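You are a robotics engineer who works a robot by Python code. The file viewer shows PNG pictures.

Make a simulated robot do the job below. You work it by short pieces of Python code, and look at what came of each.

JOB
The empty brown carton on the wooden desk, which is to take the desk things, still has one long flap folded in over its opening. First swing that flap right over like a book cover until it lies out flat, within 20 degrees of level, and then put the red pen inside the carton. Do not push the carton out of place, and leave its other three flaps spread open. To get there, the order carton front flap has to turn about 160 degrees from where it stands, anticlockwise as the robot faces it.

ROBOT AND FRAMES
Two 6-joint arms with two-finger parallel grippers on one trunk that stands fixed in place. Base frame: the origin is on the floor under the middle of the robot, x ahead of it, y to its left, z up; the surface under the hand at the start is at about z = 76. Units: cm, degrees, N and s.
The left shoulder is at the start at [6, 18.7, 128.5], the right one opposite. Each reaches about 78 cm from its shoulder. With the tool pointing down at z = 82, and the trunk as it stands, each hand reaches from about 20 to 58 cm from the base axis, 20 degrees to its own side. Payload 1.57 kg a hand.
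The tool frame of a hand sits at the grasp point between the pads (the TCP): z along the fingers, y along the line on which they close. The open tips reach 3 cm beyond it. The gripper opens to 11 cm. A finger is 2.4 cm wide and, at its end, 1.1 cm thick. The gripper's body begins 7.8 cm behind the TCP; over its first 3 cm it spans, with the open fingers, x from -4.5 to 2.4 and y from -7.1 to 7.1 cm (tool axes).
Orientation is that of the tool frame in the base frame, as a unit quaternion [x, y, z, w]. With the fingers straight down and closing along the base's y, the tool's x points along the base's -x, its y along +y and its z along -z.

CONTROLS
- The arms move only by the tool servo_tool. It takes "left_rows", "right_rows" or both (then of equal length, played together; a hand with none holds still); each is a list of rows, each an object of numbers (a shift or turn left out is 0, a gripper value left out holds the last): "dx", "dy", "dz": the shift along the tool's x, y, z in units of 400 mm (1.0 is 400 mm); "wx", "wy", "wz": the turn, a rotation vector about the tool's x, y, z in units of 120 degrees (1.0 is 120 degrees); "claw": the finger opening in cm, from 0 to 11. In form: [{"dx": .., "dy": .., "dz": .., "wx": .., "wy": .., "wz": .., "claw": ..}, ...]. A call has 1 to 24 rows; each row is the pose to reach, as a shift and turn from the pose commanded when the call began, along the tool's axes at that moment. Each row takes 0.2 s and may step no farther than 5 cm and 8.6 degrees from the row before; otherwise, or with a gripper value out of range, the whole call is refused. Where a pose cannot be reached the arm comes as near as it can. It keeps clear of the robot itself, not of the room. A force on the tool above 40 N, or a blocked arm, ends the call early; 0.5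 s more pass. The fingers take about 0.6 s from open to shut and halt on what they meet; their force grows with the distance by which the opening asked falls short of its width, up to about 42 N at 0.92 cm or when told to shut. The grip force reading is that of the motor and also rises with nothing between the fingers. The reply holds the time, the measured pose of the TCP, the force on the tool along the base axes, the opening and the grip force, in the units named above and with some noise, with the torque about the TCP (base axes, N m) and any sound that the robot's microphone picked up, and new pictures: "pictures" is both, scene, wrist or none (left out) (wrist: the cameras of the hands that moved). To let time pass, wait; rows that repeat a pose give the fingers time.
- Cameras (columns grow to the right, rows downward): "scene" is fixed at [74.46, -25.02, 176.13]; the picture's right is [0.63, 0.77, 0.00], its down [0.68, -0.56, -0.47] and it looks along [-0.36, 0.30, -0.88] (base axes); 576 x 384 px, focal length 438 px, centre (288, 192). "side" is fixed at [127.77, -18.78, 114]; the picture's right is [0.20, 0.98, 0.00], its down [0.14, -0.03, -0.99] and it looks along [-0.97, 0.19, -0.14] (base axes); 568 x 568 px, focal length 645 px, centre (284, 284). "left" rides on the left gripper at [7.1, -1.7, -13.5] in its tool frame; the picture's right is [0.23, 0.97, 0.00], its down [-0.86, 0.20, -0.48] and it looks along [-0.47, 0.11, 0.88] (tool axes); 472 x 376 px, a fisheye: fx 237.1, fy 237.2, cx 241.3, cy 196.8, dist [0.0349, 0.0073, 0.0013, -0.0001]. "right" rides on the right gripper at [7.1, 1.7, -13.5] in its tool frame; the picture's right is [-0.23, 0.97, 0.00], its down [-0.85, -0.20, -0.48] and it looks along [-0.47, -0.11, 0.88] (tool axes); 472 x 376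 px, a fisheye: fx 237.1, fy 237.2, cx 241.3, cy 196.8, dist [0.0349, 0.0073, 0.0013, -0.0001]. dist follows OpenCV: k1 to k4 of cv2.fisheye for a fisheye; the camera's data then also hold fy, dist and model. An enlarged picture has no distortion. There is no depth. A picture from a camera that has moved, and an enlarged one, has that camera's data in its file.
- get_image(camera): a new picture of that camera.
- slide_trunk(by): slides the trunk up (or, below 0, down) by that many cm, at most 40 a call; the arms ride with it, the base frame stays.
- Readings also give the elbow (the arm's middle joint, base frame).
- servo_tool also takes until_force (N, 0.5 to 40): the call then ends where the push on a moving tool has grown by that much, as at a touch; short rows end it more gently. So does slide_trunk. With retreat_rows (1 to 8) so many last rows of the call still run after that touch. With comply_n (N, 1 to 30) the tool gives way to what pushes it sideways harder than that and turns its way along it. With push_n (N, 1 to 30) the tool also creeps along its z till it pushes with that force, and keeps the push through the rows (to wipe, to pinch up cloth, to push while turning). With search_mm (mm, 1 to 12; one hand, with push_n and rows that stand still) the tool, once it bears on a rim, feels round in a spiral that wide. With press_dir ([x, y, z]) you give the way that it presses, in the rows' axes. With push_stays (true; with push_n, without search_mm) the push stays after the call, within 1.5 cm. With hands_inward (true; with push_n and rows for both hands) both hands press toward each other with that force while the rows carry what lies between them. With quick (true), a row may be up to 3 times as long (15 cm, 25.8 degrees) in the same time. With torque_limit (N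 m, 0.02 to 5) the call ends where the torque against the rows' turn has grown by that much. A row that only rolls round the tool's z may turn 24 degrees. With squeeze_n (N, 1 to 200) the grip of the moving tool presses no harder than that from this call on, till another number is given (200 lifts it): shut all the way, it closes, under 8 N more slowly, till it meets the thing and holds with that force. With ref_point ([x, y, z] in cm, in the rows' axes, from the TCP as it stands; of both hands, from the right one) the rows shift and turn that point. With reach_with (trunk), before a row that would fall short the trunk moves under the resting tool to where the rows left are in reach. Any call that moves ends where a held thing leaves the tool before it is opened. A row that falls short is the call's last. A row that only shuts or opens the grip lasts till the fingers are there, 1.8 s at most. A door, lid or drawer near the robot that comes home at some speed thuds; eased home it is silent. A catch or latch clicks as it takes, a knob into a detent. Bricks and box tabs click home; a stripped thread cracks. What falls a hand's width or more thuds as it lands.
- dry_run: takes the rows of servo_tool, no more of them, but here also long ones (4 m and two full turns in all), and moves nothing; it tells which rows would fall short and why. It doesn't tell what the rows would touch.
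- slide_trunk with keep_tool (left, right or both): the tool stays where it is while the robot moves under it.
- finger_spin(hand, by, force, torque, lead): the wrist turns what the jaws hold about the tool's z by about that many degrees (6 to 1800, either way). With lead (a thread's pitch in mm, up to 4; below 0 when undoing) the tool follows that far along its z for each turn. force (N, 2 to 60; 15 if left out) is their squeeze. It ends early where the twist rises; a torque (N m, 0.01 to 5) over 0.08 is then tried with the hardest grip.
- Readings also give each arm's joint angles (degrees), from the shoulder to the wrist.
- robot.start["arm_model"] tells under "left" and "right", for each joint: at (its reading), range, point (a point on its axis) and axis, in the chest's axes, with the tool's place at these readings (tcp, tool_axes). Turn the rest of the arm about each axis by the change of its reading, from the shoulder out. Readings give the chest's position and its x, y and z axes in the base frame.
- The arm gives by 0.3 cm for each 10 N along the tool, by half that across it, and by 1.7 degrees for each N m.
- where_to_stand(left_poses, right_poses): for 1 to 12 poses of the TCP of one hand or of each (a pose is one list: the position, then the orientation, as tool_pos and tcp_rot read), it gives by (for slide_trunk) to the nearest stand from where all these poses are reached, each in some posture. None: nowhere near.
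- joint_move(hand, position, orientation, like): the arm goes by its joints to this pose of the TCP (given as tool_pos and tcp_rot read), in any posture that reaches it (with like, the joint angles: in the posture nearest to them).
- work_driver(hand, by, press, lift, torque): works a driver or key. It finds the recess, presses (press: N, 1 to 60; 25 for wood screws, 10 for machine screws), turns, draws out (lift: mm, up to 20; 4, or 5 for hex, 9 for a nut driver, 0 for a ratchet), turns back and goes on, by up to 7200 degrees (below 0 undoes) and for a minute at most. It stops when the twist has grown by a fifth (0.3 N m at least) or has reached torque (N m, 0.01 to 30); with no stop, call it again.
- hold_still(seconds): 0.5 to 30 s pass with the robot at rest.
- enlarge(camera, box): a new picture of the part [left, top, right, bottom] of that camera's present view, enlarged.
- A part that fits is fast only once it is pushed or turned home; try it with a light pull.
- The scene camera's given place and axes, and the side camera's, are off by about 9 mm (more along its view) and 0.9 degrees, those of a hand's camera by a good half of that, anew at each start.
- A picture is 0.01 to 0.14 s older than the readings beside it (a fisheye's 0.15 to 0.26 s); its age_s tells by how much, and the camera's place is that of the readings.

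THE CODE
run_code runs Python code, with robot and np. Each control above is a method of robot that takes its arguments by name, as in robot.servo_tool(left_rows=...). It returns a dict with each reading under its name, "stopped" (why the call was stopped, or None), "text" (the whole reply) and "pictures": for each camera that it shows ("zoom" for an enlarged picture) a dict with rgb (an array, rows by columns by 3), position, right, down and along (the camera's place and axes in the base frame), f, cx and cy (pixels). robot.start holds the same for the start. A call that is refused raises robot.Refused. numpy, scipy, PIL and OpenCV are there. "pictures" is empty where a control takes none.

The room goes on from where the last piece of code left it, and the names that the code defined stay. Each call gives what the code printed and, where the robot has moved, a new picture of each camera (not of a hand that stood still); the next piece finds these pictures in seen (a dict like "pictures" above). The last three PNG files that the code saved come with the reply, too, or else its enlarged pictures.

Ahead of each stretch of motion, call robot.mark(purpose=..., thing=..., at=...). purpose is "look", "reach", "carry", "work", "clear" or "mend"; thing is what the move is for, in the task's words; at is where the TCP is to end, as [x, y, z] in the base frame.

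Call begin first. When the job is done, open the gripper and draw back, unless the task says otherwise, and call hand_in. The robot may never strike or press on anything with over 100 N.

Request:
begin()

```text
The code runs in /workdir/runs/start0.
time_s: 0.0
left_tool_pos: [41.18, 22.48, 125.02]
left_tcp_rot: [0.0, 1.0, 0.0, 0.0]
left_contact_force: [-0.2, 0.6, 0.0]
left_wrist_torque: [0.0, 0.02, 0.06]
left_grip_width: 11.0
left_grip_force: 0.0
left_joint angles: [6.0, 14.9, 0.0, 96.0, 0.0, 69.0, -6.1]
left_elbow: [16.64, 19.79, 155.1]
right_tool_pos: [45.6, -10.9, 116.12]
right_tcp_rot: [0.0, 1.0, 0.0, 0.0]
right_contact_force: [0.7, 0.5, -0.5]
right_wrist_torque: [-0.01, 0.02, -0.01]
right_grip_width: 10.98
right_grip_force: 0.1
right_joint angles: [-11.2, 30.5, 0.0, 92.7, 0.0, 56.8, 11.2]
right_elbow: [23.03, -15.14, 151.64]
trunk travel left (down, up): [-81.3, 17.7]
chest position: [0.18, 0.12, 128.45]
chest axes: [[1.0, 0.0, -0.0013], [0.0, 1.0, -0.0003], [0.0013, 0.0003, 1.0]]
at 0 s; pictures: scene, right, left, side
```

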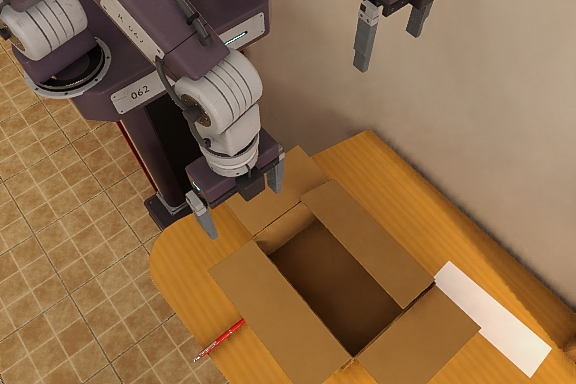

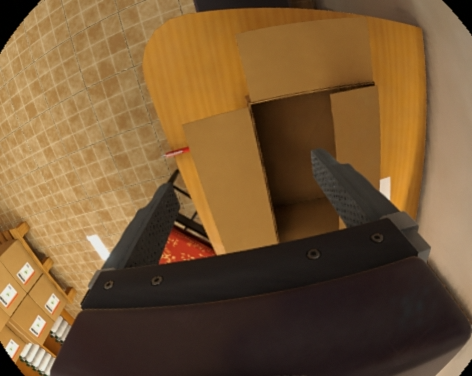

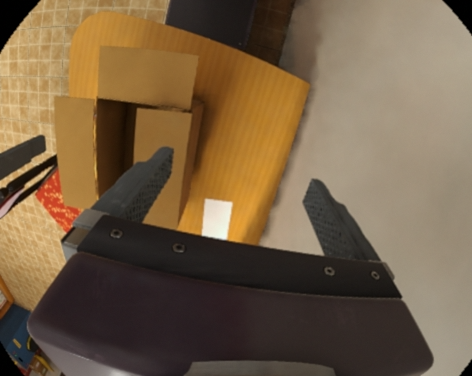

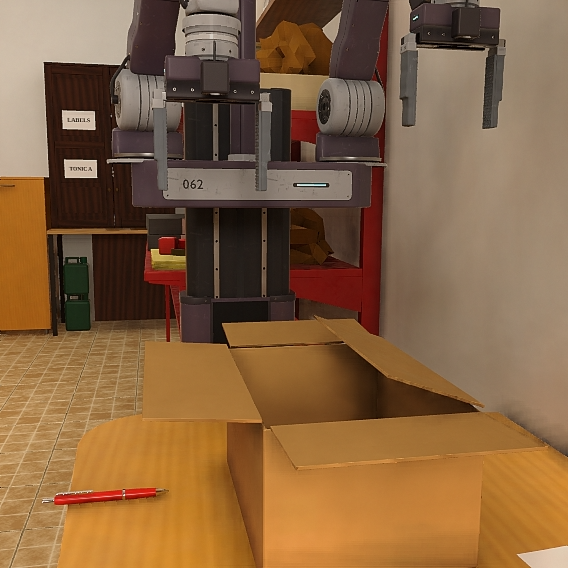

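```python
import numpy as np, cv2
from PIL import Image
print(robot.start.keys())
for k,p in robot.start['pictures'].items():
    print(k,{a:b for a,b in p.items() if a!='rgb'})
print(robot.start['arm_model'])
z1=robot.enlarge(camera='scene',box=[180,130,500,384])
z2=robot.enlarge(camera='side',box=[130,280,568,568])
for z in (z1,z2):
    p=z['pictures']['zoom']; print({a:b for a,b in p.items() if a!='rgb'},p['rgb'].shape)
```

```text
dict_keys(['stopped', 'text', 'time_s', 'left_tool_pos', 'left_tcp_rot', 'left_contact_force', 'left_wrist_torque', 'left_grip_width', 'left_grip_force', 'left_joint angles', 'left_elbow', 'right_tool_pos', 'right_tcp_rot', 'right_contact_force', 'right_wrist_torque', 'right_grip_width', 'right_grip_force', 'right_joint angles', 'right_elbow', 'trunk travel left (down, up)', 'chest position', 'chest axes', 'pictures', 'arm_model'])
scene {'position': array([ 74.46, -25.02, 176.13]), 'right': array([0.6323, 0.7747, 0.    ]), 'down': array([ 0.6847, -0.5588, -0.468 ]), 'along': array([-0.3626,  0.2959, -0.8837]), 'f': 438.0, 'cx': 288.0, 'cy': 192.0, 'age_s': 0.045}
right {'position': array([ 38.45,  -9.14, 129.57]), 'right': array([2.268e-01, 9.739e-01, 2.000e-04]), 'down': array([ 0.8561, -0.1995,  0.4768]), 'along': array([ 0.4644, -0.1081, -0.879 ]), 'f': 237.1, 'cx': 241.3, 'cy': 196.8, 'fy': 237.2, 'dist': array([ 0.0349,  0.0073,  0.0013, -0.0001]), 'model': 'fisheye', 'age_s': 0.235}
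left {'position': array([ 34.15,  20.76, 138.63]), 'right': array([-2.278e-01,  9.738e-01, -9.000e-04]), 'down': array([0.8548, 0.2003, 0.4788]), 'along': array([ 0.4664,  0.1083, -0.8779]), 'f': 237.1, 'cx': 241.3, 'cy': 196.8, 'fy': 237.2, 'dist': array([ 0.0349,  0.0073,  0.0013, -0.0001]), 'model': 'fisheye', 'age_s': 0.247}
side {'position': array([127.77, -18.78, 114.  ]), 'right': array([0.1969, 0.9804, 0.    ]), 'down': array([ 0.14  , -0.0281, -0.9898]), 'along': array([-0.9704,  0.1949, -0.1428]), 'f': 644.7, 'cx': 284.0, 'cy': 284.0, 'age_s': 0.021}
{'left': {'at': [6.04, 14.88, 0.0, 96.01, -0.04, 69.04, -6.05], 'range': [[-129.0, 129.0], [-18.0, 155.0], [0.0, 0.0], [2.0, 147.0], [-164.0, 164.0], [-55.0, 115.0], [-172.0, 172.0]], 'point': [[5.84, 18.7, -9.95], [5.83, 18.7, 0.05], [8.01, 18.92, 8.33], [16.3, 19.8, 26.81], [24.96, 20.71, 27.08], [40.84, 22.4, 21.01], [40.86, 22.4, 14.01]], 'axis': [[-0.0013, -0.0003, 1.0], [-0.1052, 0.9945, 0.0002], [0.0, 0.0, 0.0], [-0.1052, 0.9945, 0.0002], [-0.9296, -0.0984, 0.3553], [-0.1049, 0.9945, 0.0009], [-0.0025, -0.0012, 1.0]], 'slides': [False, False, False, False, False, False, False], 'tcp': [40.9, 22.42, -3.29], 'tool_axes': [[-1.0, 0.0005, -0.0025], [0.0005, 1.0, 0.0012], [0.0025, 0.0012, -1.0]]}, 'right': {'at': [-11.17, 30.51, 0.0, 92.65, -0.01, 56.82, 11.18], 'range': [[-129.0, 129.0], [-18.0, 155.0], [0.0, 0.0], [2.0, 147.0], [-164.0, 164.0], [-55.0, 115.0], [-172.0, 172.0]], 'point': [[5.84, -18.78, -9.97], [5.83, -18.78, 0.03], [10.09, -17.94, 7.42], [22.85, -15.42, 22.98], [31.25, -13.76, 21.38], [45.3, -10.99, 12.06], [45.31, -10.98, 5.06]], 'axis': [[0.0013, 0.0003, -1.0], [-0.1937, 0.9811, 0.0001], [0.0, 0.0, 0.0], [-0.1937, 0.9811, 0.0001], [0.822, 0.1623, -0.5459], [-0.1938, 0.981, -0.0001], [0.0016,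 0.0003, -1.0]], 'slides': [False, False, False, False, False, False, False], 'tcp': [45.34, -10.98, -12.24], 'tool_axes': [[-1.0, 0.0, -0.0016], [0.0, 1.0, 0.0003], [0.0016, 0.0003, -1.0]]}}
{'position': array([ 74.46, -25.02, 176.13]), 'right': array([0.6323, 0.7747, 0.    ]), 'down': array([ 0.6847, -0.5588, -0.468 ]), 'along': array([-0.3626,  0.2959, -0.8837]), 'f': 662.2, 'cx': 209.4, 'cy': 93.7, 'age_s': 0.045} (384, 576, 3)
{'position': array([127.77, -18.78, 114.  ]), 'right': array([0.1969, 0.9804, 0.    ]), 'down': array([ 0.14  , -0.0281, -0.9898]), 'along': array([-0.9704,  0.1949, -0.1428]), 'f': 836.0, 'cx': 199.7, 'cy': 199.7, 'age_s': 0.021} (568, 568, 3)
at 0 s; pictures: 002_zoom.png, 003_zoom.png
```

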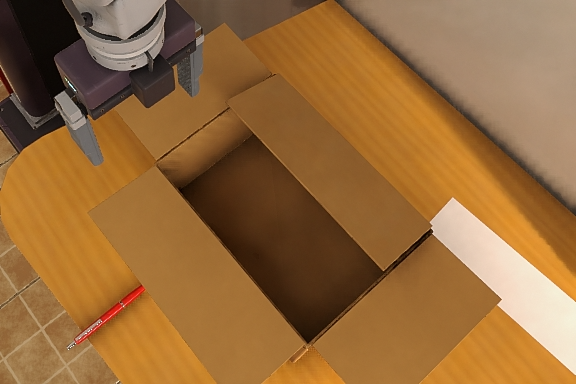

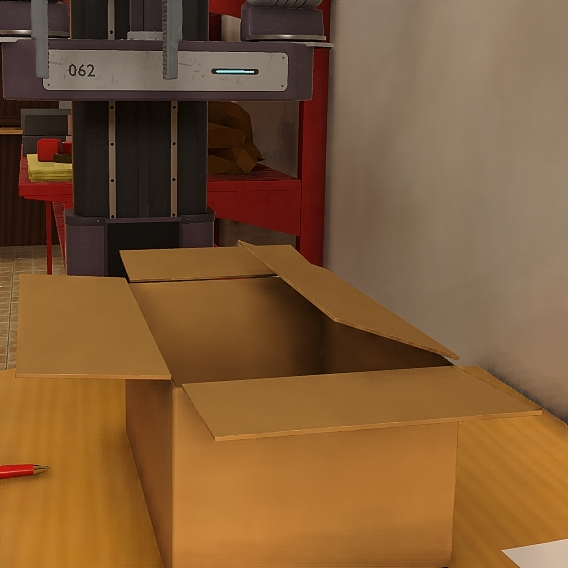

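```python
Z={}
def zoom(name,cam,box):
    z=robot.enlarge(camera=cam,box=box); p=z['pictures']['zoom']; Z[name]=p
    print(name,p['f'],p['cx'],p['cy'],p['rgb'].shape)
    return p
def save(name,p,s=2):
    im=Image.fromarray(p['rgb']); im=im.resize((im.width*s,im.height*s),Image.LANCZOS); im.save(name+'.png')
Z['z1']=z1['pictures']['zoom'];Z['z2']=z2['pictures']['zoom']
save('a',zoom('sA','scene',[230,150,380,260]))
save('b',zoom('sB','scene',[325,260,505,380]))
save('c',zoom('dA','side',[200,280,400,400]))
```

```text
sA 1529.2 228.7 146.6 (384, 576, 3)
sB 1401.7 -118.4 -217.6 (384, 576, 3)
dA 1830.9 238.6 125.0 (568, 568, 3)
at 0 s; pictures: a.png, b.png, c.png
```

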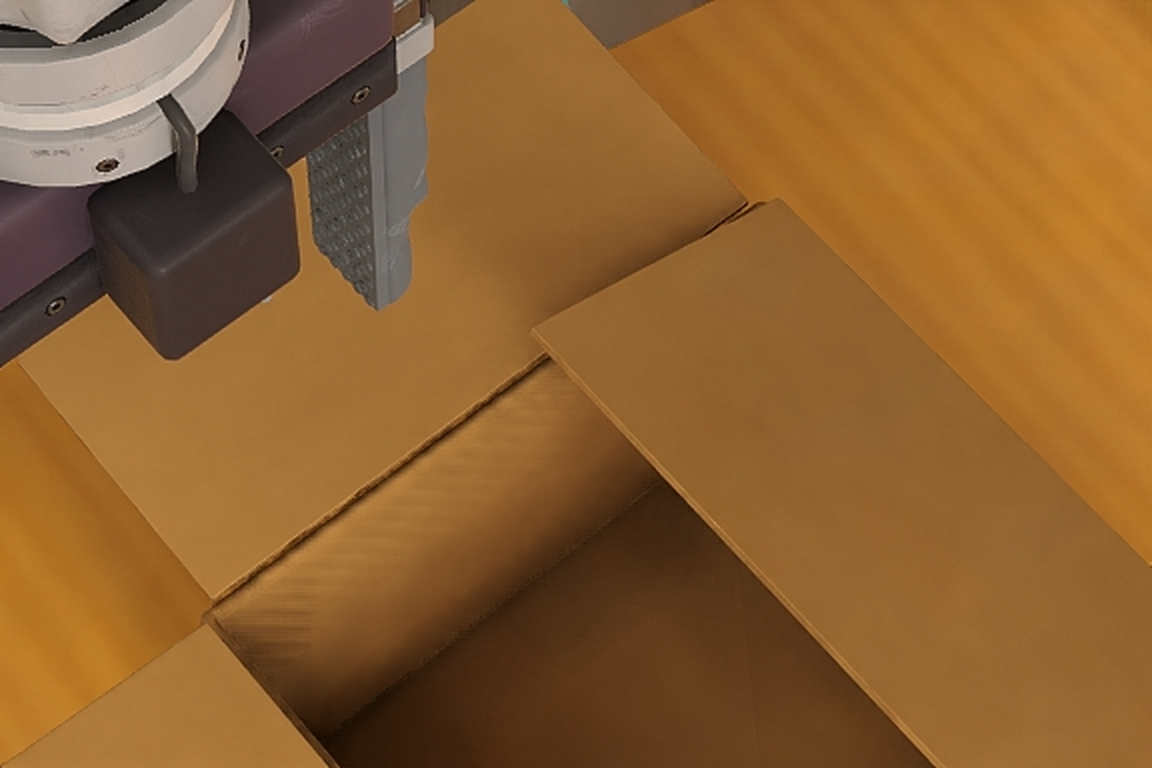

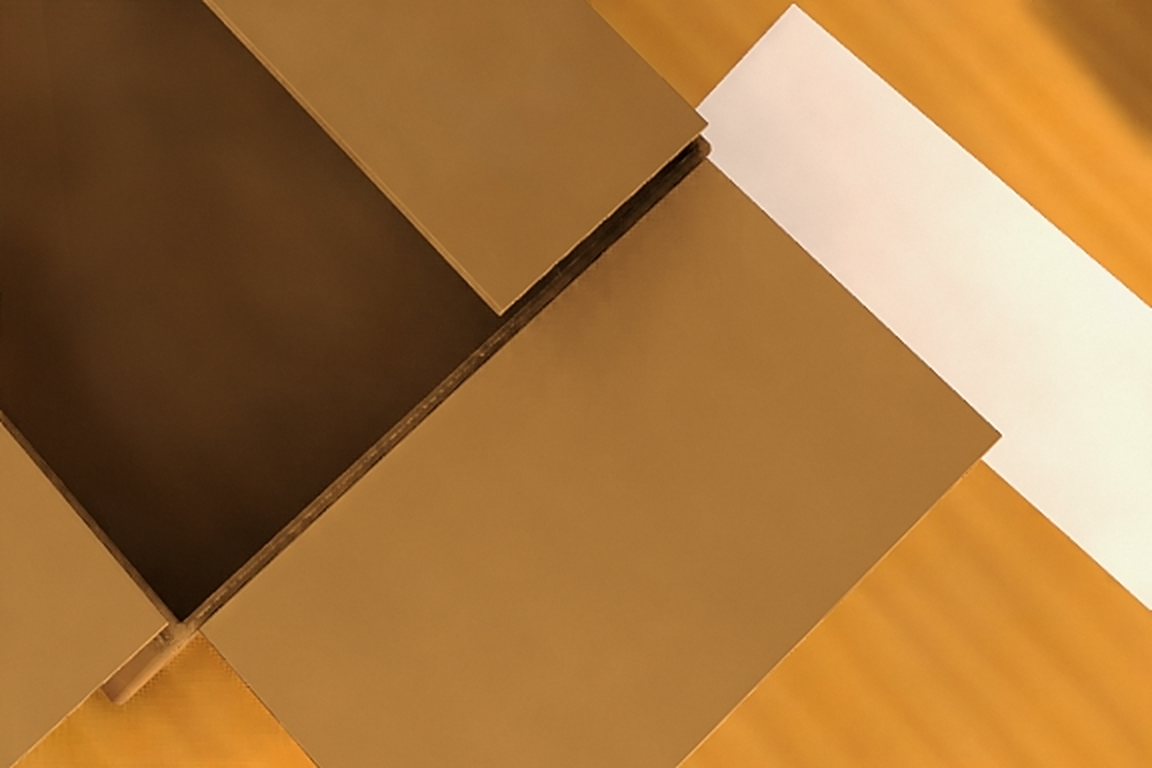

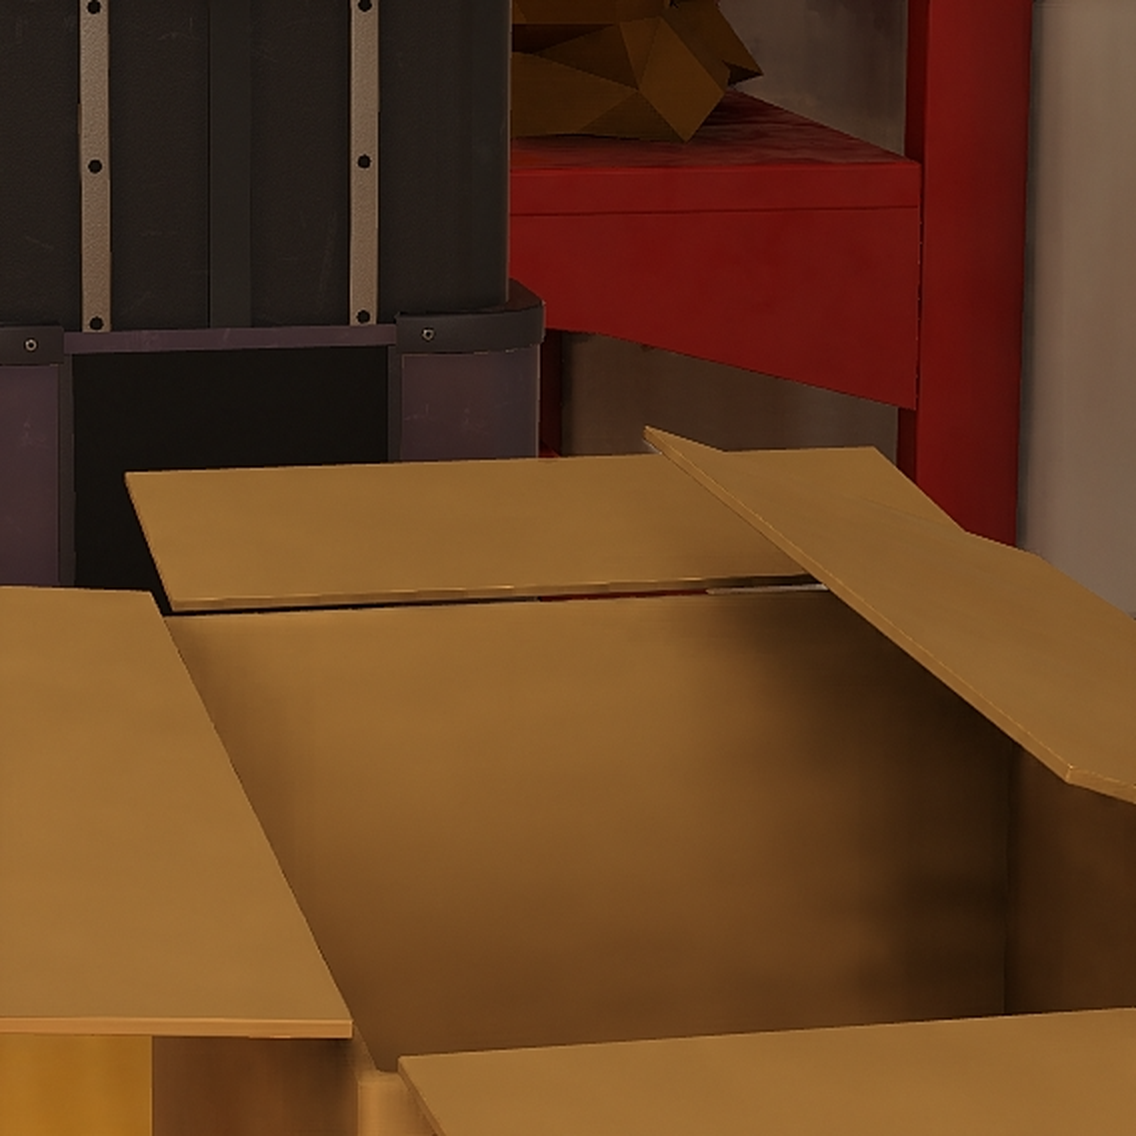

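```python
save('a',zoom('dB','side',[360,320,560,520]))
save('b',zoom('rA','right',[160,10,400,260]))
save('c',zoom('lA','left',[45,35,245,235]))
```

```text
dB 1830.9 -215.8 -102.2 (568, 568, 3)
rA 318.8 148.3 371.1 (472, 472, 3)
lA 365.8 465.1 390.0 (472, 472, 3)
at 0 s; pictures: a.png, b.png, c.png
```

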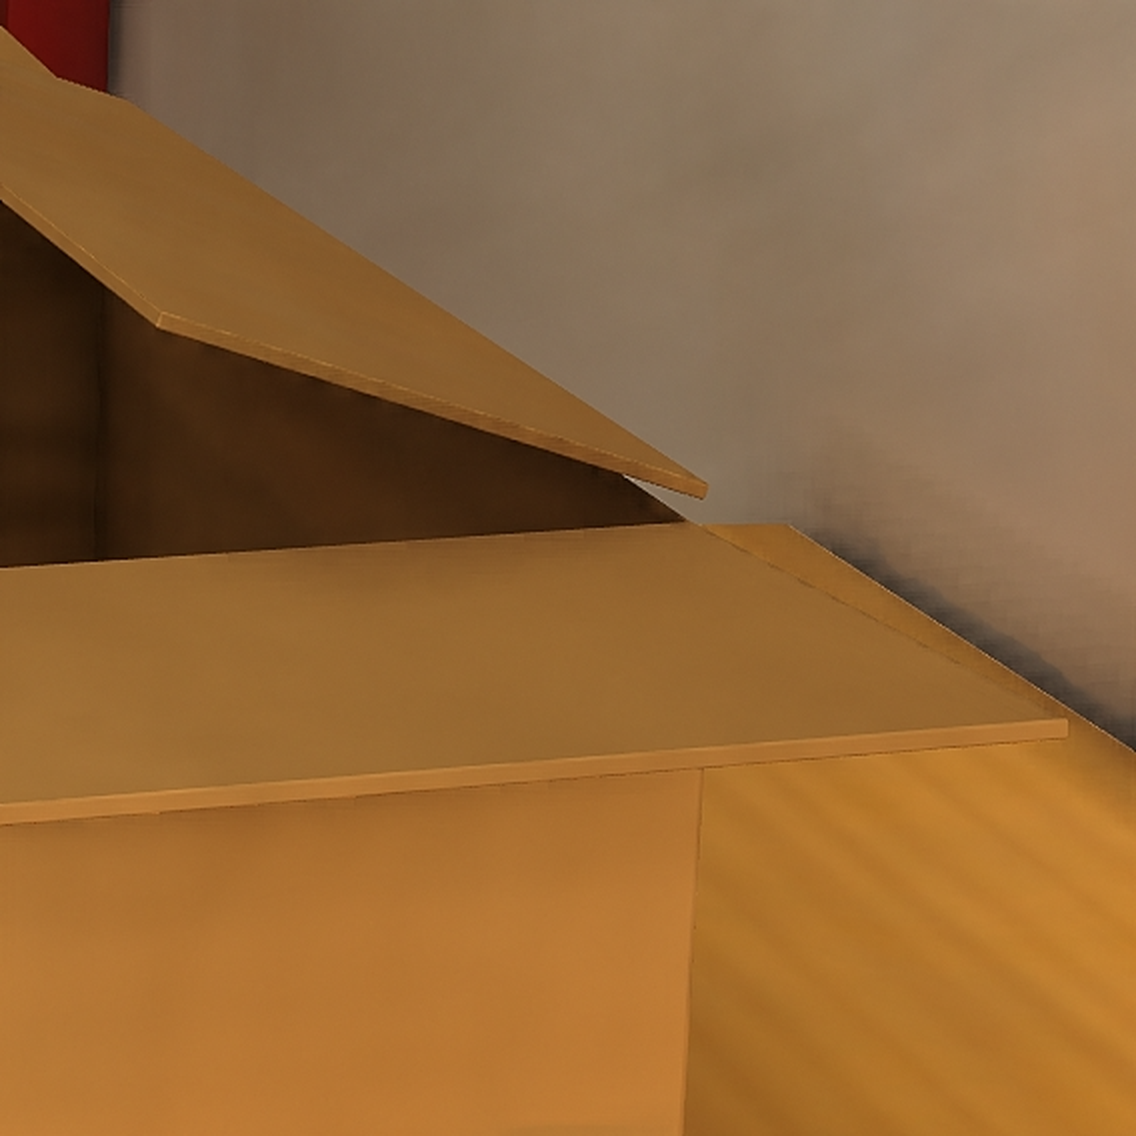

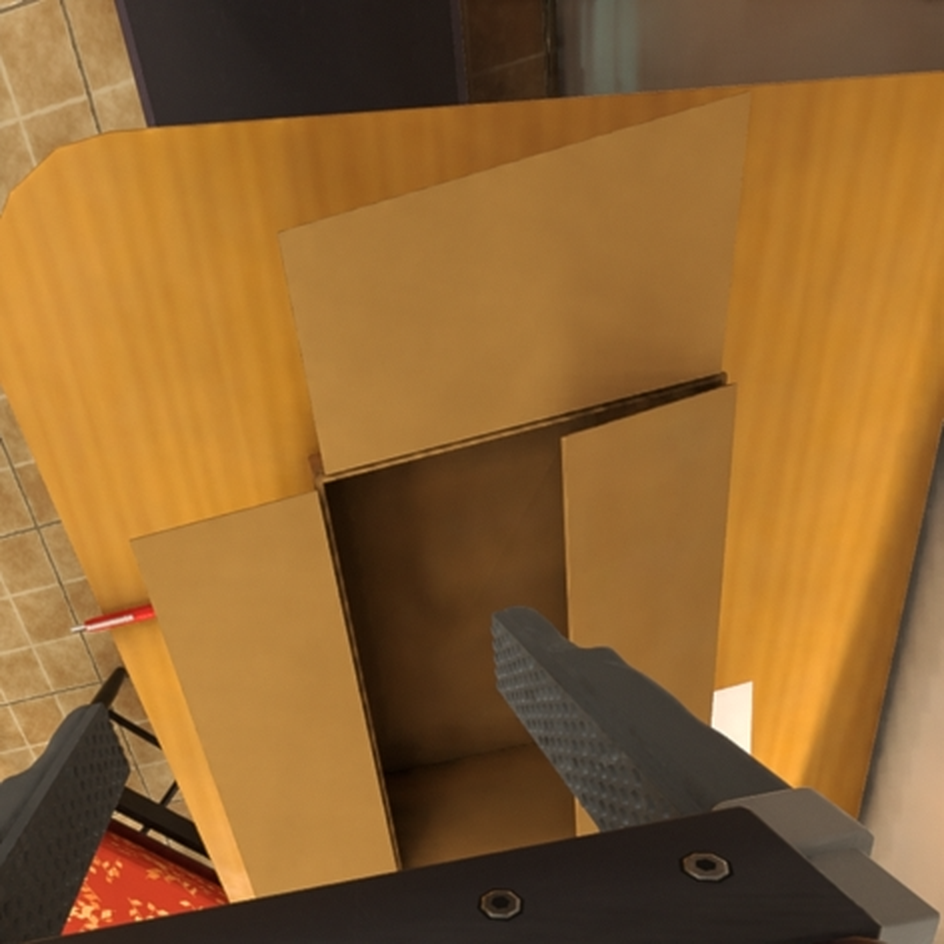

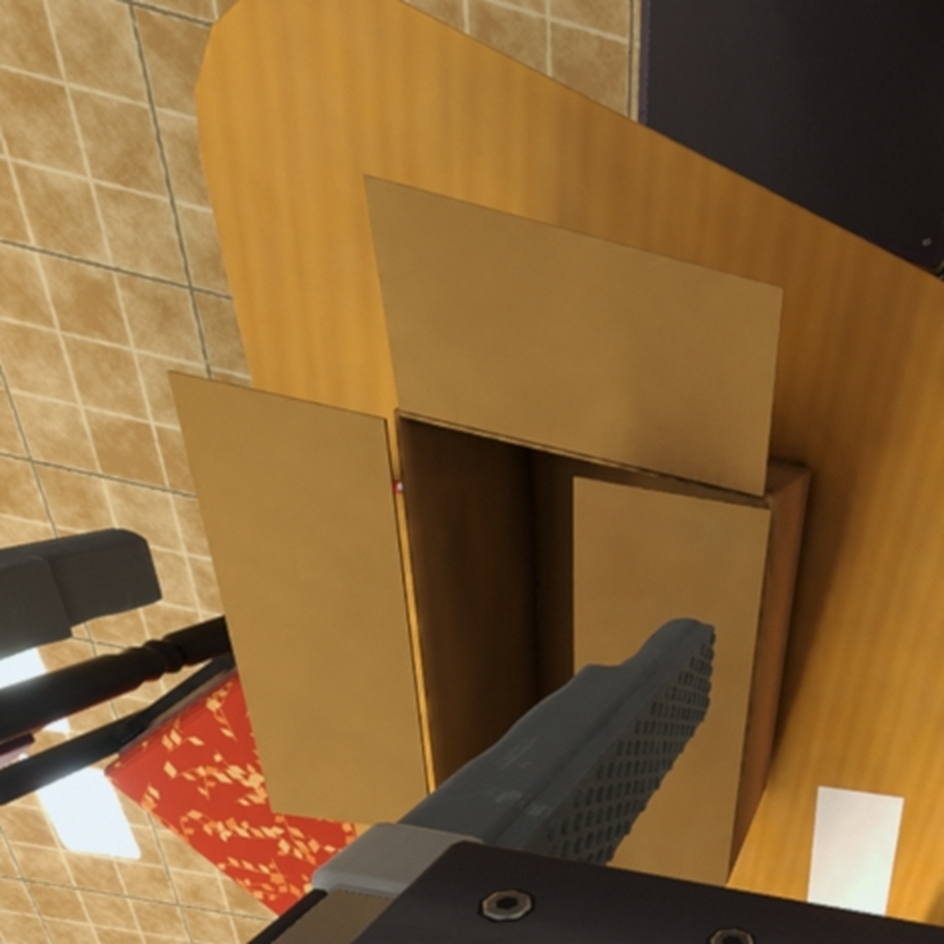

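```python
save('d',zoom('dP','side',[30,430,180,560]))
save('e',zoom('sP','scene',[170,305,280,378]))
save('f',zoom('rP','right',[140,110,230,190]))
```

```text
dP 2441.3 961.8 -507.4 (568, 568, 3)
sP 2293.8 617.9 -590.8 (384, 576, 3)
rP 1112.8 525.0 476.8 (472, 472, 3)
at 0 s; pictures: d.png, e.png, f.png
```

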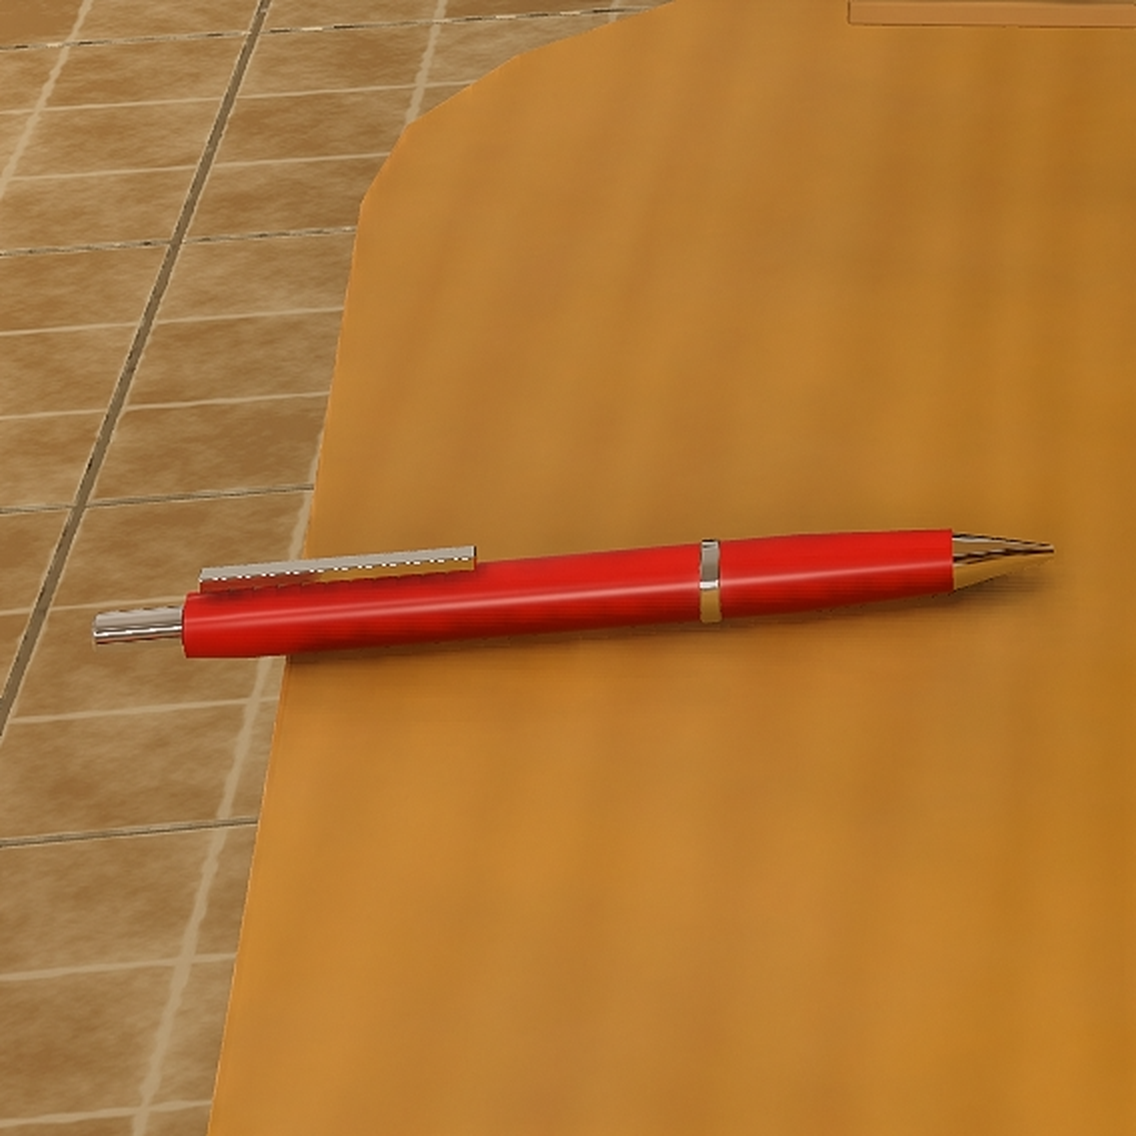

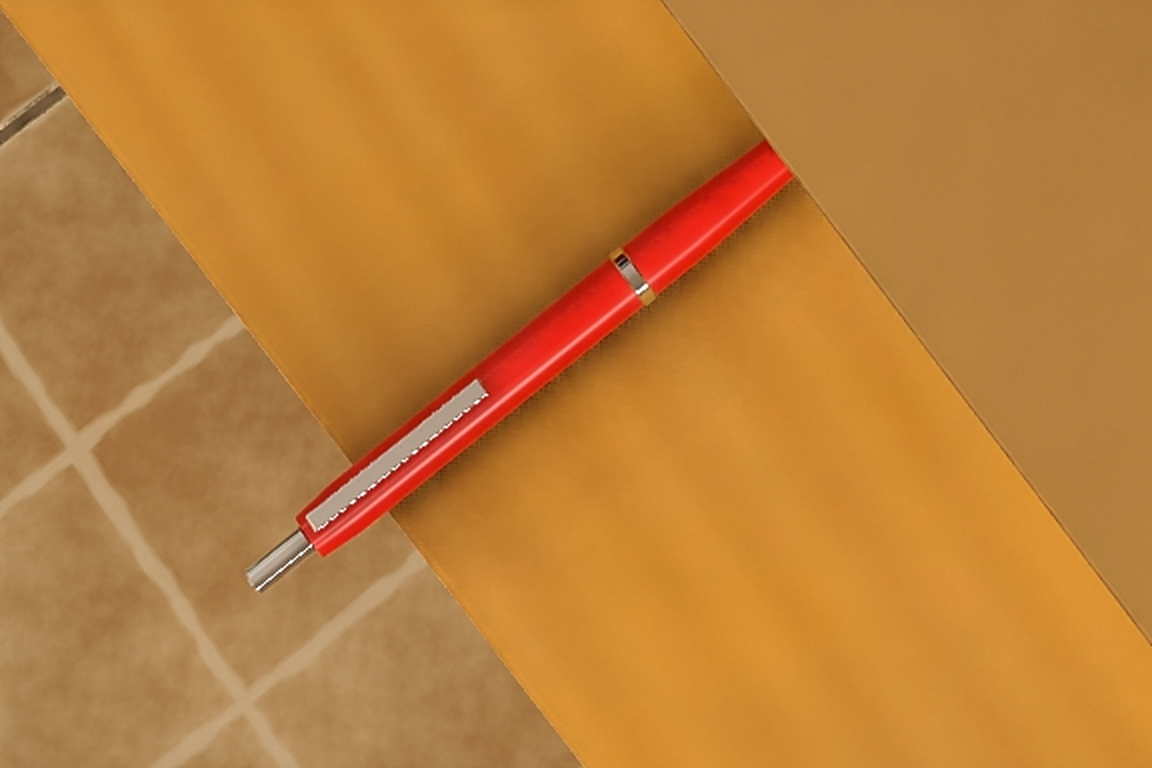

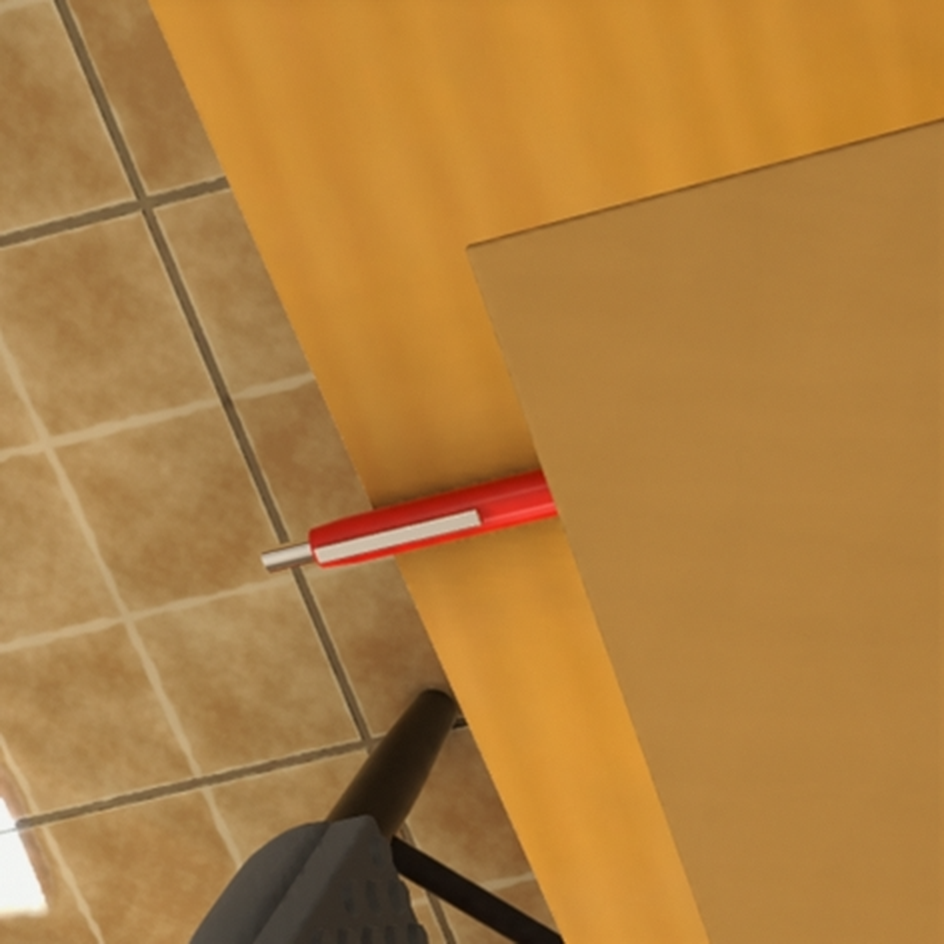

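```python
save('a',zoom('dR','side',[130,50,300,210]))
save('b',zoom('dL','side',[375,0,525,150]))
save('c',zoom('sR','scene',[165,135,315,245]))
```

```text
dR 2154.1 514.5 798.5 (568, 568, 3)
dL 2441.3 -344.6 1075.4 (568, 568, 3)
sR 1529.2 455.6 199.0 (384, 576, 3)
at 0 s; pictures: a.png, b.png, c.png
```

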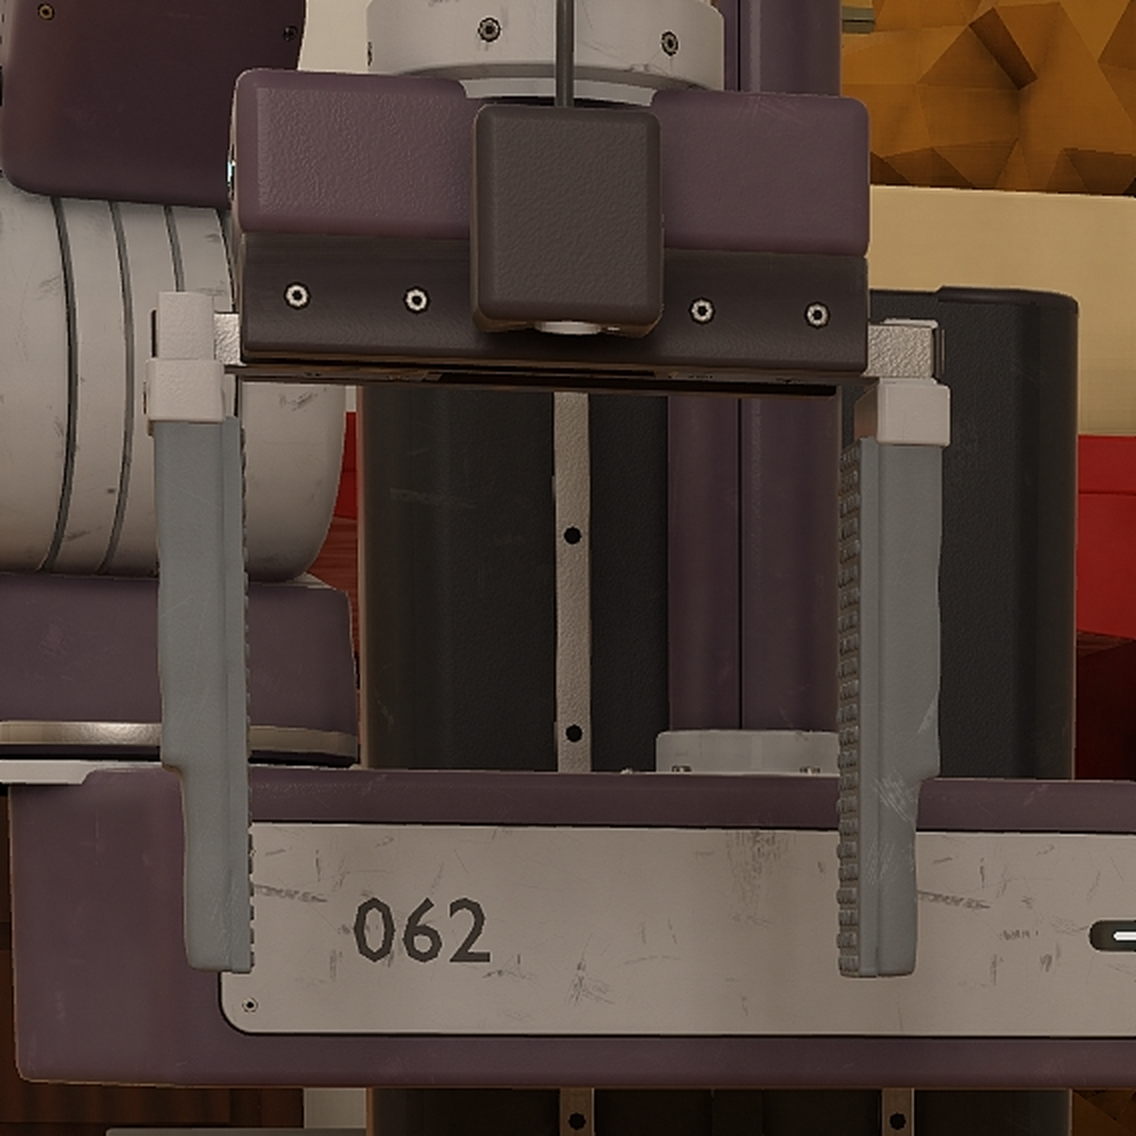

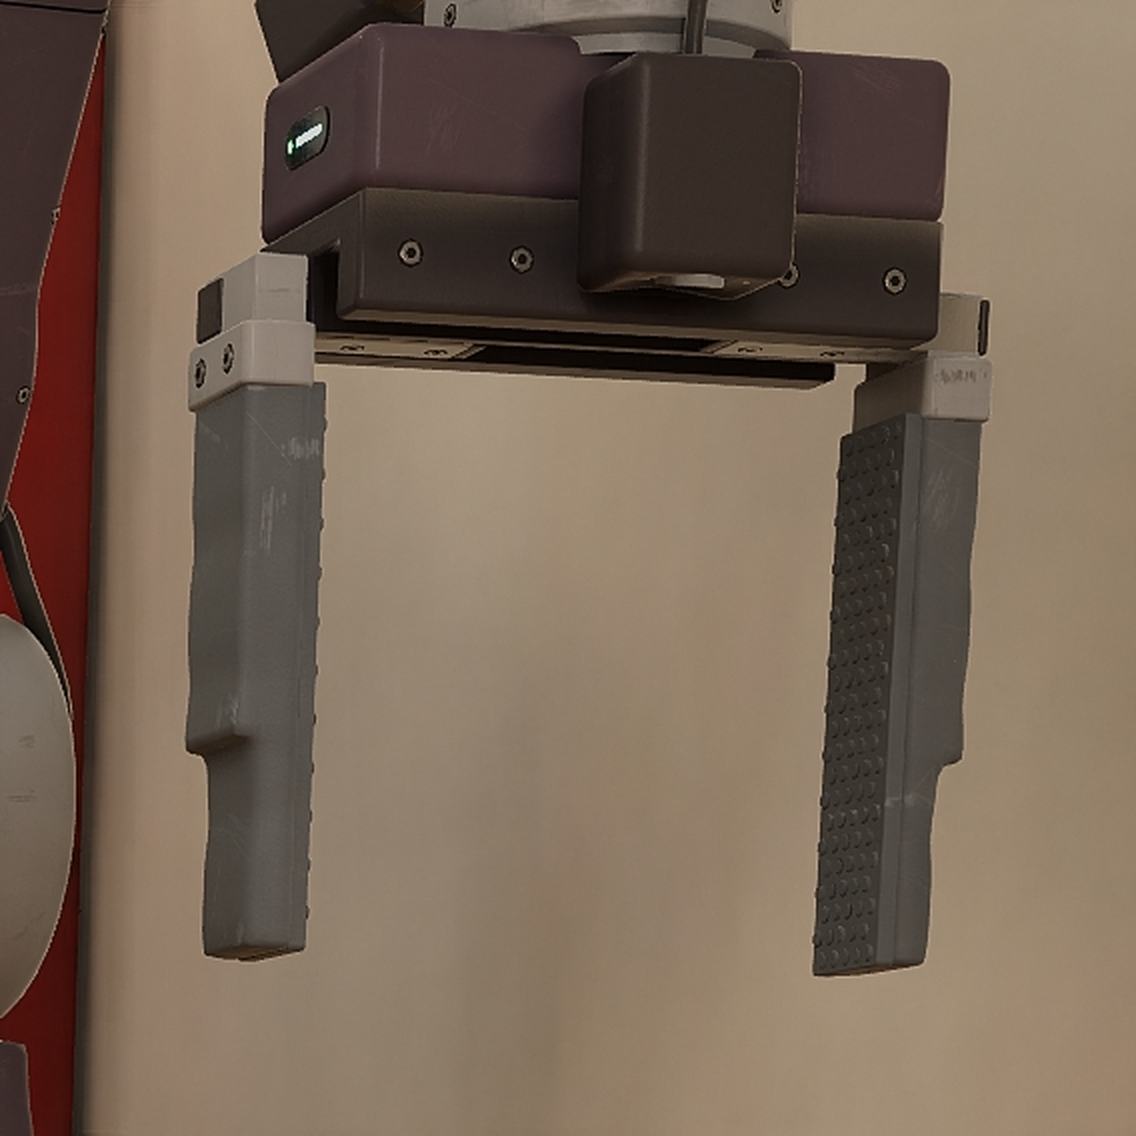

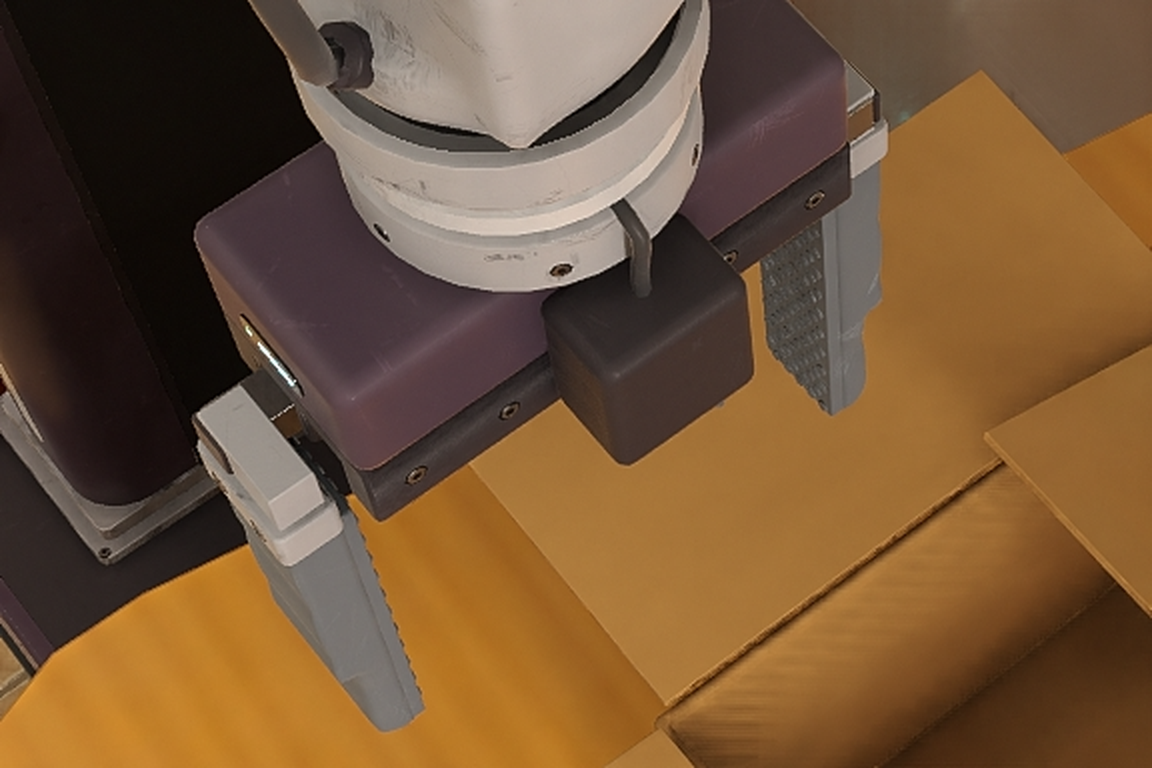

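```python
from scipy.spatial.transform import Rotation as Rot, Slerp
from scipy.optimize import least_squares
np.set_printoptions(precision=2,suppress=True)
Z['s0']=robot.start['pictures']['scene']
camof=lambda n:{'z1':'s','z2':'d'}.get(n,n[0])
scale=lambda n:1 if n in('z1','z2','s0') else 2
obs={
'FN':dict(sA=(532,329),dA=(646,427),rA=(561,437),lA=(574,477)),
'HN':dict(sA=(777,198),dA=(1036,555),dB=(128,101),rA=(736,384),lA=(769,511)),
'FF':dict(sB=(502,311),dB=(162,313),dA=(1070,767)),
'HF':dict(sB=(708,124),dB=(707,484)),
'RHN':dict(sA=(208,623),dA=(151,592),rA=(316,490),lA=(385,419)),
'RHF':dict(sB=(167,625),dA=(351,1021)),
'RON':dict(rA=(131,540),lA=(168,371),rP=(467,247),z1=(88,211),z2=(20,275)),
'ROF':dict(lA=(272,812),z2=(16,374)),
'NOR':dict(rA=(279,232),lA=(364,175),dA=(125,473)),
'NOL':dict(rA=(750,92),lA=(782,289),dA=(873,447),sR=(981,70)),
'NHR':dict(sA=(215,598),rA=(326,474),lA=(399,408),dA=(172,600)),
'NHL':dict(sA=(747,203),rA=(722,373),lA=(765,494)),
'FOL':dict(sB=(1001,435),dB=(1067,719)),
'FHR':dict(sB=(201,630),dA=(399,1058)),
'FHL':dict(sB=(707,158),dB=(689,521)),
'btn':dict(dP=(95,629),sP=(253,582),rP=(264,563)),
'clip':dict(dP=(475,549),sP=(484,387),rP=(479,517)),
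'ring':dict(dP=(711,581),sP=(632,277)),
'paper':dict(sB=(794,4),lA=(903,798),rA=(752,682)),
}
R0=np.array(robot.start['right_tool_pos']);L0=np.array(robot.start['left_tool_pos'])
known=[(R0+[1.2,-5.5,-3],dict(dR=(251,972),sR=(425,712))),
       (R0+[1.2,5.5,-3],dict(dR=(860,976),sR=(832,416))),
       (L0+[1.2,-5.5,-3],dict(dL=(305,949))),
       (L0+[-1.2,5.5,-3],dict(dL=(814,975)))]
cams='sdrl'
def campose(p,c):
    M=np.array([p['right'],p['down'],p['along']]).T
    U,_,Vt=np.linalg.svd(M);M=U@Vt
    return p['position']+M@c[:3], M@Rot.from_rotvec(np.radians(c[3:])).as_matrix()
def proj(p,X,c=np.zeros(6)):
    o,M=campose(p,c); v=M.T@(np.array(X)-o)
    return np.array([p['cx']+p['f']*v[0]/v[2],p['cy']+p['f']*v[1]/v[2]])
def ray(p,uv,c=np.zeros(6)):
    o,M=campose(p,c); d=M@np.array([(uv[0]-p['cx'])/p['f'],(uv[1]-p['cy'])/p['f'],1]); return o,d/np.linalg.norm(d)
def tri(rs):
    A=sum(np.eye(3)-np.outer(d,d) for o,d in rs);b=sum((np.eye(3)-np.outer(d,d))@o for o,d in rs);return np.linalg.solve(A,b)
def bundle():
    names=list(obs)
    X0=[tri([ray(Z[n],np.array(uv)/scale(n)) for n,uv in obs[k].items()]) for k in names]
    def res(x):
        C={c:x[6*i:6*i+6] for i,c in enumerate(cams)};X=x[24:].reshape(-1,3);r=[]
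        for k,Xk in zip(names,X):
            for n,uv in obs[k].items():
                r+=list((proj(Z[n],Xk,C[camof(n)])-np.array(uv)/scale(n))/0.8)
        for Xk,o in known:
            for n,uv in o.items():
                r+=list((proj(Z[n],Xk,C[camof(n)])-np.array(uv)/scale(n))/(Z[n]['f']*0.0015))
        for c in cams:
            s=1 if c in 'sd' else .6
            r+=list(C[c]/(s*np.array([.6,.6,.9,.55,.55,.55])))
        return np.array(r)
    s=least_squares(res,np.r_[np.zeros(24),np.ravel(X0)],loss='soft_l1')
    C={c:s.x[6*i:6*i+6] for i,c in enumerate(cams)};P=dict(zip(names,s.x[24:].reshape(-1,3)))
    print(C,np.abs(s.fun).max(),s.cost)
    for k,x0 in zip(names,X0):print(k,P[k],x0)
    return C,P
C,P=bundle()
```

```text
{'s': array([-0.19, -0.6 ,  2.72,  0.23, -0.2 ,  0.2 ]), 'd': array([ 0.29,  0.09,  1.29, -0.41,  0.11, -0.23]), 'r': array([-0.17,  0.15, -0.32,  0.36,  0.16,  0.22]), 'l': array([ 0.02,  0.02, -0.53, -0.03, -0.01,  0.03])} 3.023103489829388 19.155543754993772
FN [42.82  2.89 96.36] [43.21  2.69 96.48]
HN [42.79 12.86 92.78] [43.2  12.59 93.19]
FF [71.45  2.93 96.35] [73.31  2.12 97.29]
HF [71.43 12.9  92.76] [73.25 12.14 93.79]
RHN [42.83 -9.05 92.84] [43.28 -9.31 92.88]
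RHF [71.52 -9.08 92.85] [73.48 -9.85 93.89]
RON [ 42.85 -19.62  93.69] [ 43.26 -19.89  93.6 ]
ROF [ 71.52 -19.59  93.7 ] [ 71.51 -19.83  93.69]
NOR [31.6  -8.44 93.31] [31.87 -8.52 93.78]
NOL [31.58 12.2  93.25] [32.07 11.95 93.62]
NHR [42.18 -8.43 92.46] [42.63 -8.67 92.53]
NHL [42.08 12.31 92.17] [42.56 12.56 91.16]
FOL [82.63 12.3  93.19] [84.55 11.49 94.26]
FHR [72.19 -8.41 92.44] [74.16 -9.17 93.49]
FHL [72.08 12.24 92.38] [73.93 11.48 93.42]
btn [ 50.89 -31.89  76.84] [ 51.82 -32.53  77.14]
clip [ 50.88 -26.15  77.6 ] [ 51.78 -26.73  77.9 ]
ring [ 50.83 -22.56  76.71] [ 52.79 -23.35  78.08]
paper [70.08 26.35 75.99] [71.54 27.15 73.94]
at 0 s; pictures: none, as the robot has not moved
```

```python
H=np.array([12.85,92.67]);LF=10.6
Rdown=Rot.from_quat([0,1,0,0])
def ori(tilt,yaw=90):
    # fingers lean toward +y by tilt (for yaw 90)
    return Rot.from_euler('z',yaw-90,degrees=True)*Rot.from_euler('x',tilt,degrees=True)*Rot.from_euler('z',90,degrees=True)*Rdown
print(ori(45).as_matrix())
cur=[np.array(robot.start['right_tool_pos']),Rot.from_quat(robot.start['right_tcp_rot'])]
def mkrows(poses,base=None,check=True):
    p0,R0_=base or cur; rows=[];pp,Rp=p0,R0_;mx=[0,0]
    for q in poses:
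        p,R=np.array(q[0]),q[1]
        d=R0_.inv().apply(p-p0)/40;w=np.degrees((R0_.inv()*R).as_rotvec())/120
        r=dict(dx=d[0],dy=d[1],dz=d[2],wx=w[0],wy=w[1],wz=w[2]);r={k:float(v) for k,v in r.items()}
        if len(q)>2 and q[2] is not None:r['claw']=float(q[2])
        rows.append(r);mx=[max(mx[0],np.linalg.norm(p-pp)),max(mx[1],np.degrees((Rp.inv()*R).magnitude()))];pp,Rp=p,R
    if check:print('rows',len(rows),'max step',np.array(mx))
    return rows
XT=52.0
def flap_pose(th,tilt,r=8.9,gap=0):
    t=np.radians(th);u=np.array([-np.cos(t),np.sin(t)]);n=np.array([np.sin(t),np.cos(t)])
    R=ori(tilt);M=R.as_matrix();x=M[1:,0];z=M[1:,2]
    if th<90-tilt:   # free edge rides on the fingers' upper side
        c=H+LF*u-0.14*n+(LF-r)*z+gap*x; tip=c+1.2*x
    elif th<180-tilt:
        tip=H+r*u-(0.14+gap)*n+1.2*x
    else:
        tip=H+(r-2.4)*u-(0.14+gap)*n-1.2*x
    tcp=tip-3*z
    return np.r_[XT,tcp],R
tl=lambda th:np.interp(th,[20,60,175],[45,45,35])
rr=lambda th:np.interp(th,[20,45,90,135,175],[8.8,8.8,9.3,9.3,9.8])
ins=flap_pose(20,45,8.8,1.0)
sw=[flap_pose(t,tl(t),rr(t)) for t in np.linspace(20,175,12)]
for q in [ins]+sw:print(q[0], q[0]-24.3*q[1].as_matrix()[:,2])
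d=robot.dry_run(right_rows=mkrows([ins]+sw));print(d['text'])
```

```text
[[-0.   -1.    0.  ]
 [-0.71  0.    0.71]
 [-0.71  0.   -0.71]]
[52.    0.44 95.46] [ 52.   -16.75 112.64]
[52.    1.14 96.16] [ 52.   -16.04 113.35]
[52.   2.3 98.5] [ 52.   -14.89 115.68]
[ 52.     3.88 100.43] [ 52.   -13.3  117.62]
[ 52.     5.58 101.85] [ 52.   -11.55 119.09]
[ 52.     7.62 102.87] [ 52.    -9.13 120.48]
[ 52.     9.88 103.38] [ 52.    -6.49 121.34]
[ 52.    12.17 103.18] [ 52.    -3.81 121.48]
[ 52.    14.34 102.43] [ 52.    -1.25 121.07]
[ 52.    16.25 101.19] [ 52.     1.06 120.16]
[52.   17.8  99.76] [ 52.     3.02 119.05]
[52.   18.83 98.29] [ 52.     4.47 117.9 ]
[52.   19.47 96.6 ] [ 52.     5.53 116.51]
rows 13 max step [24.42 98.42]
every row is in reach
at 0 s; pictures: scene, side
```

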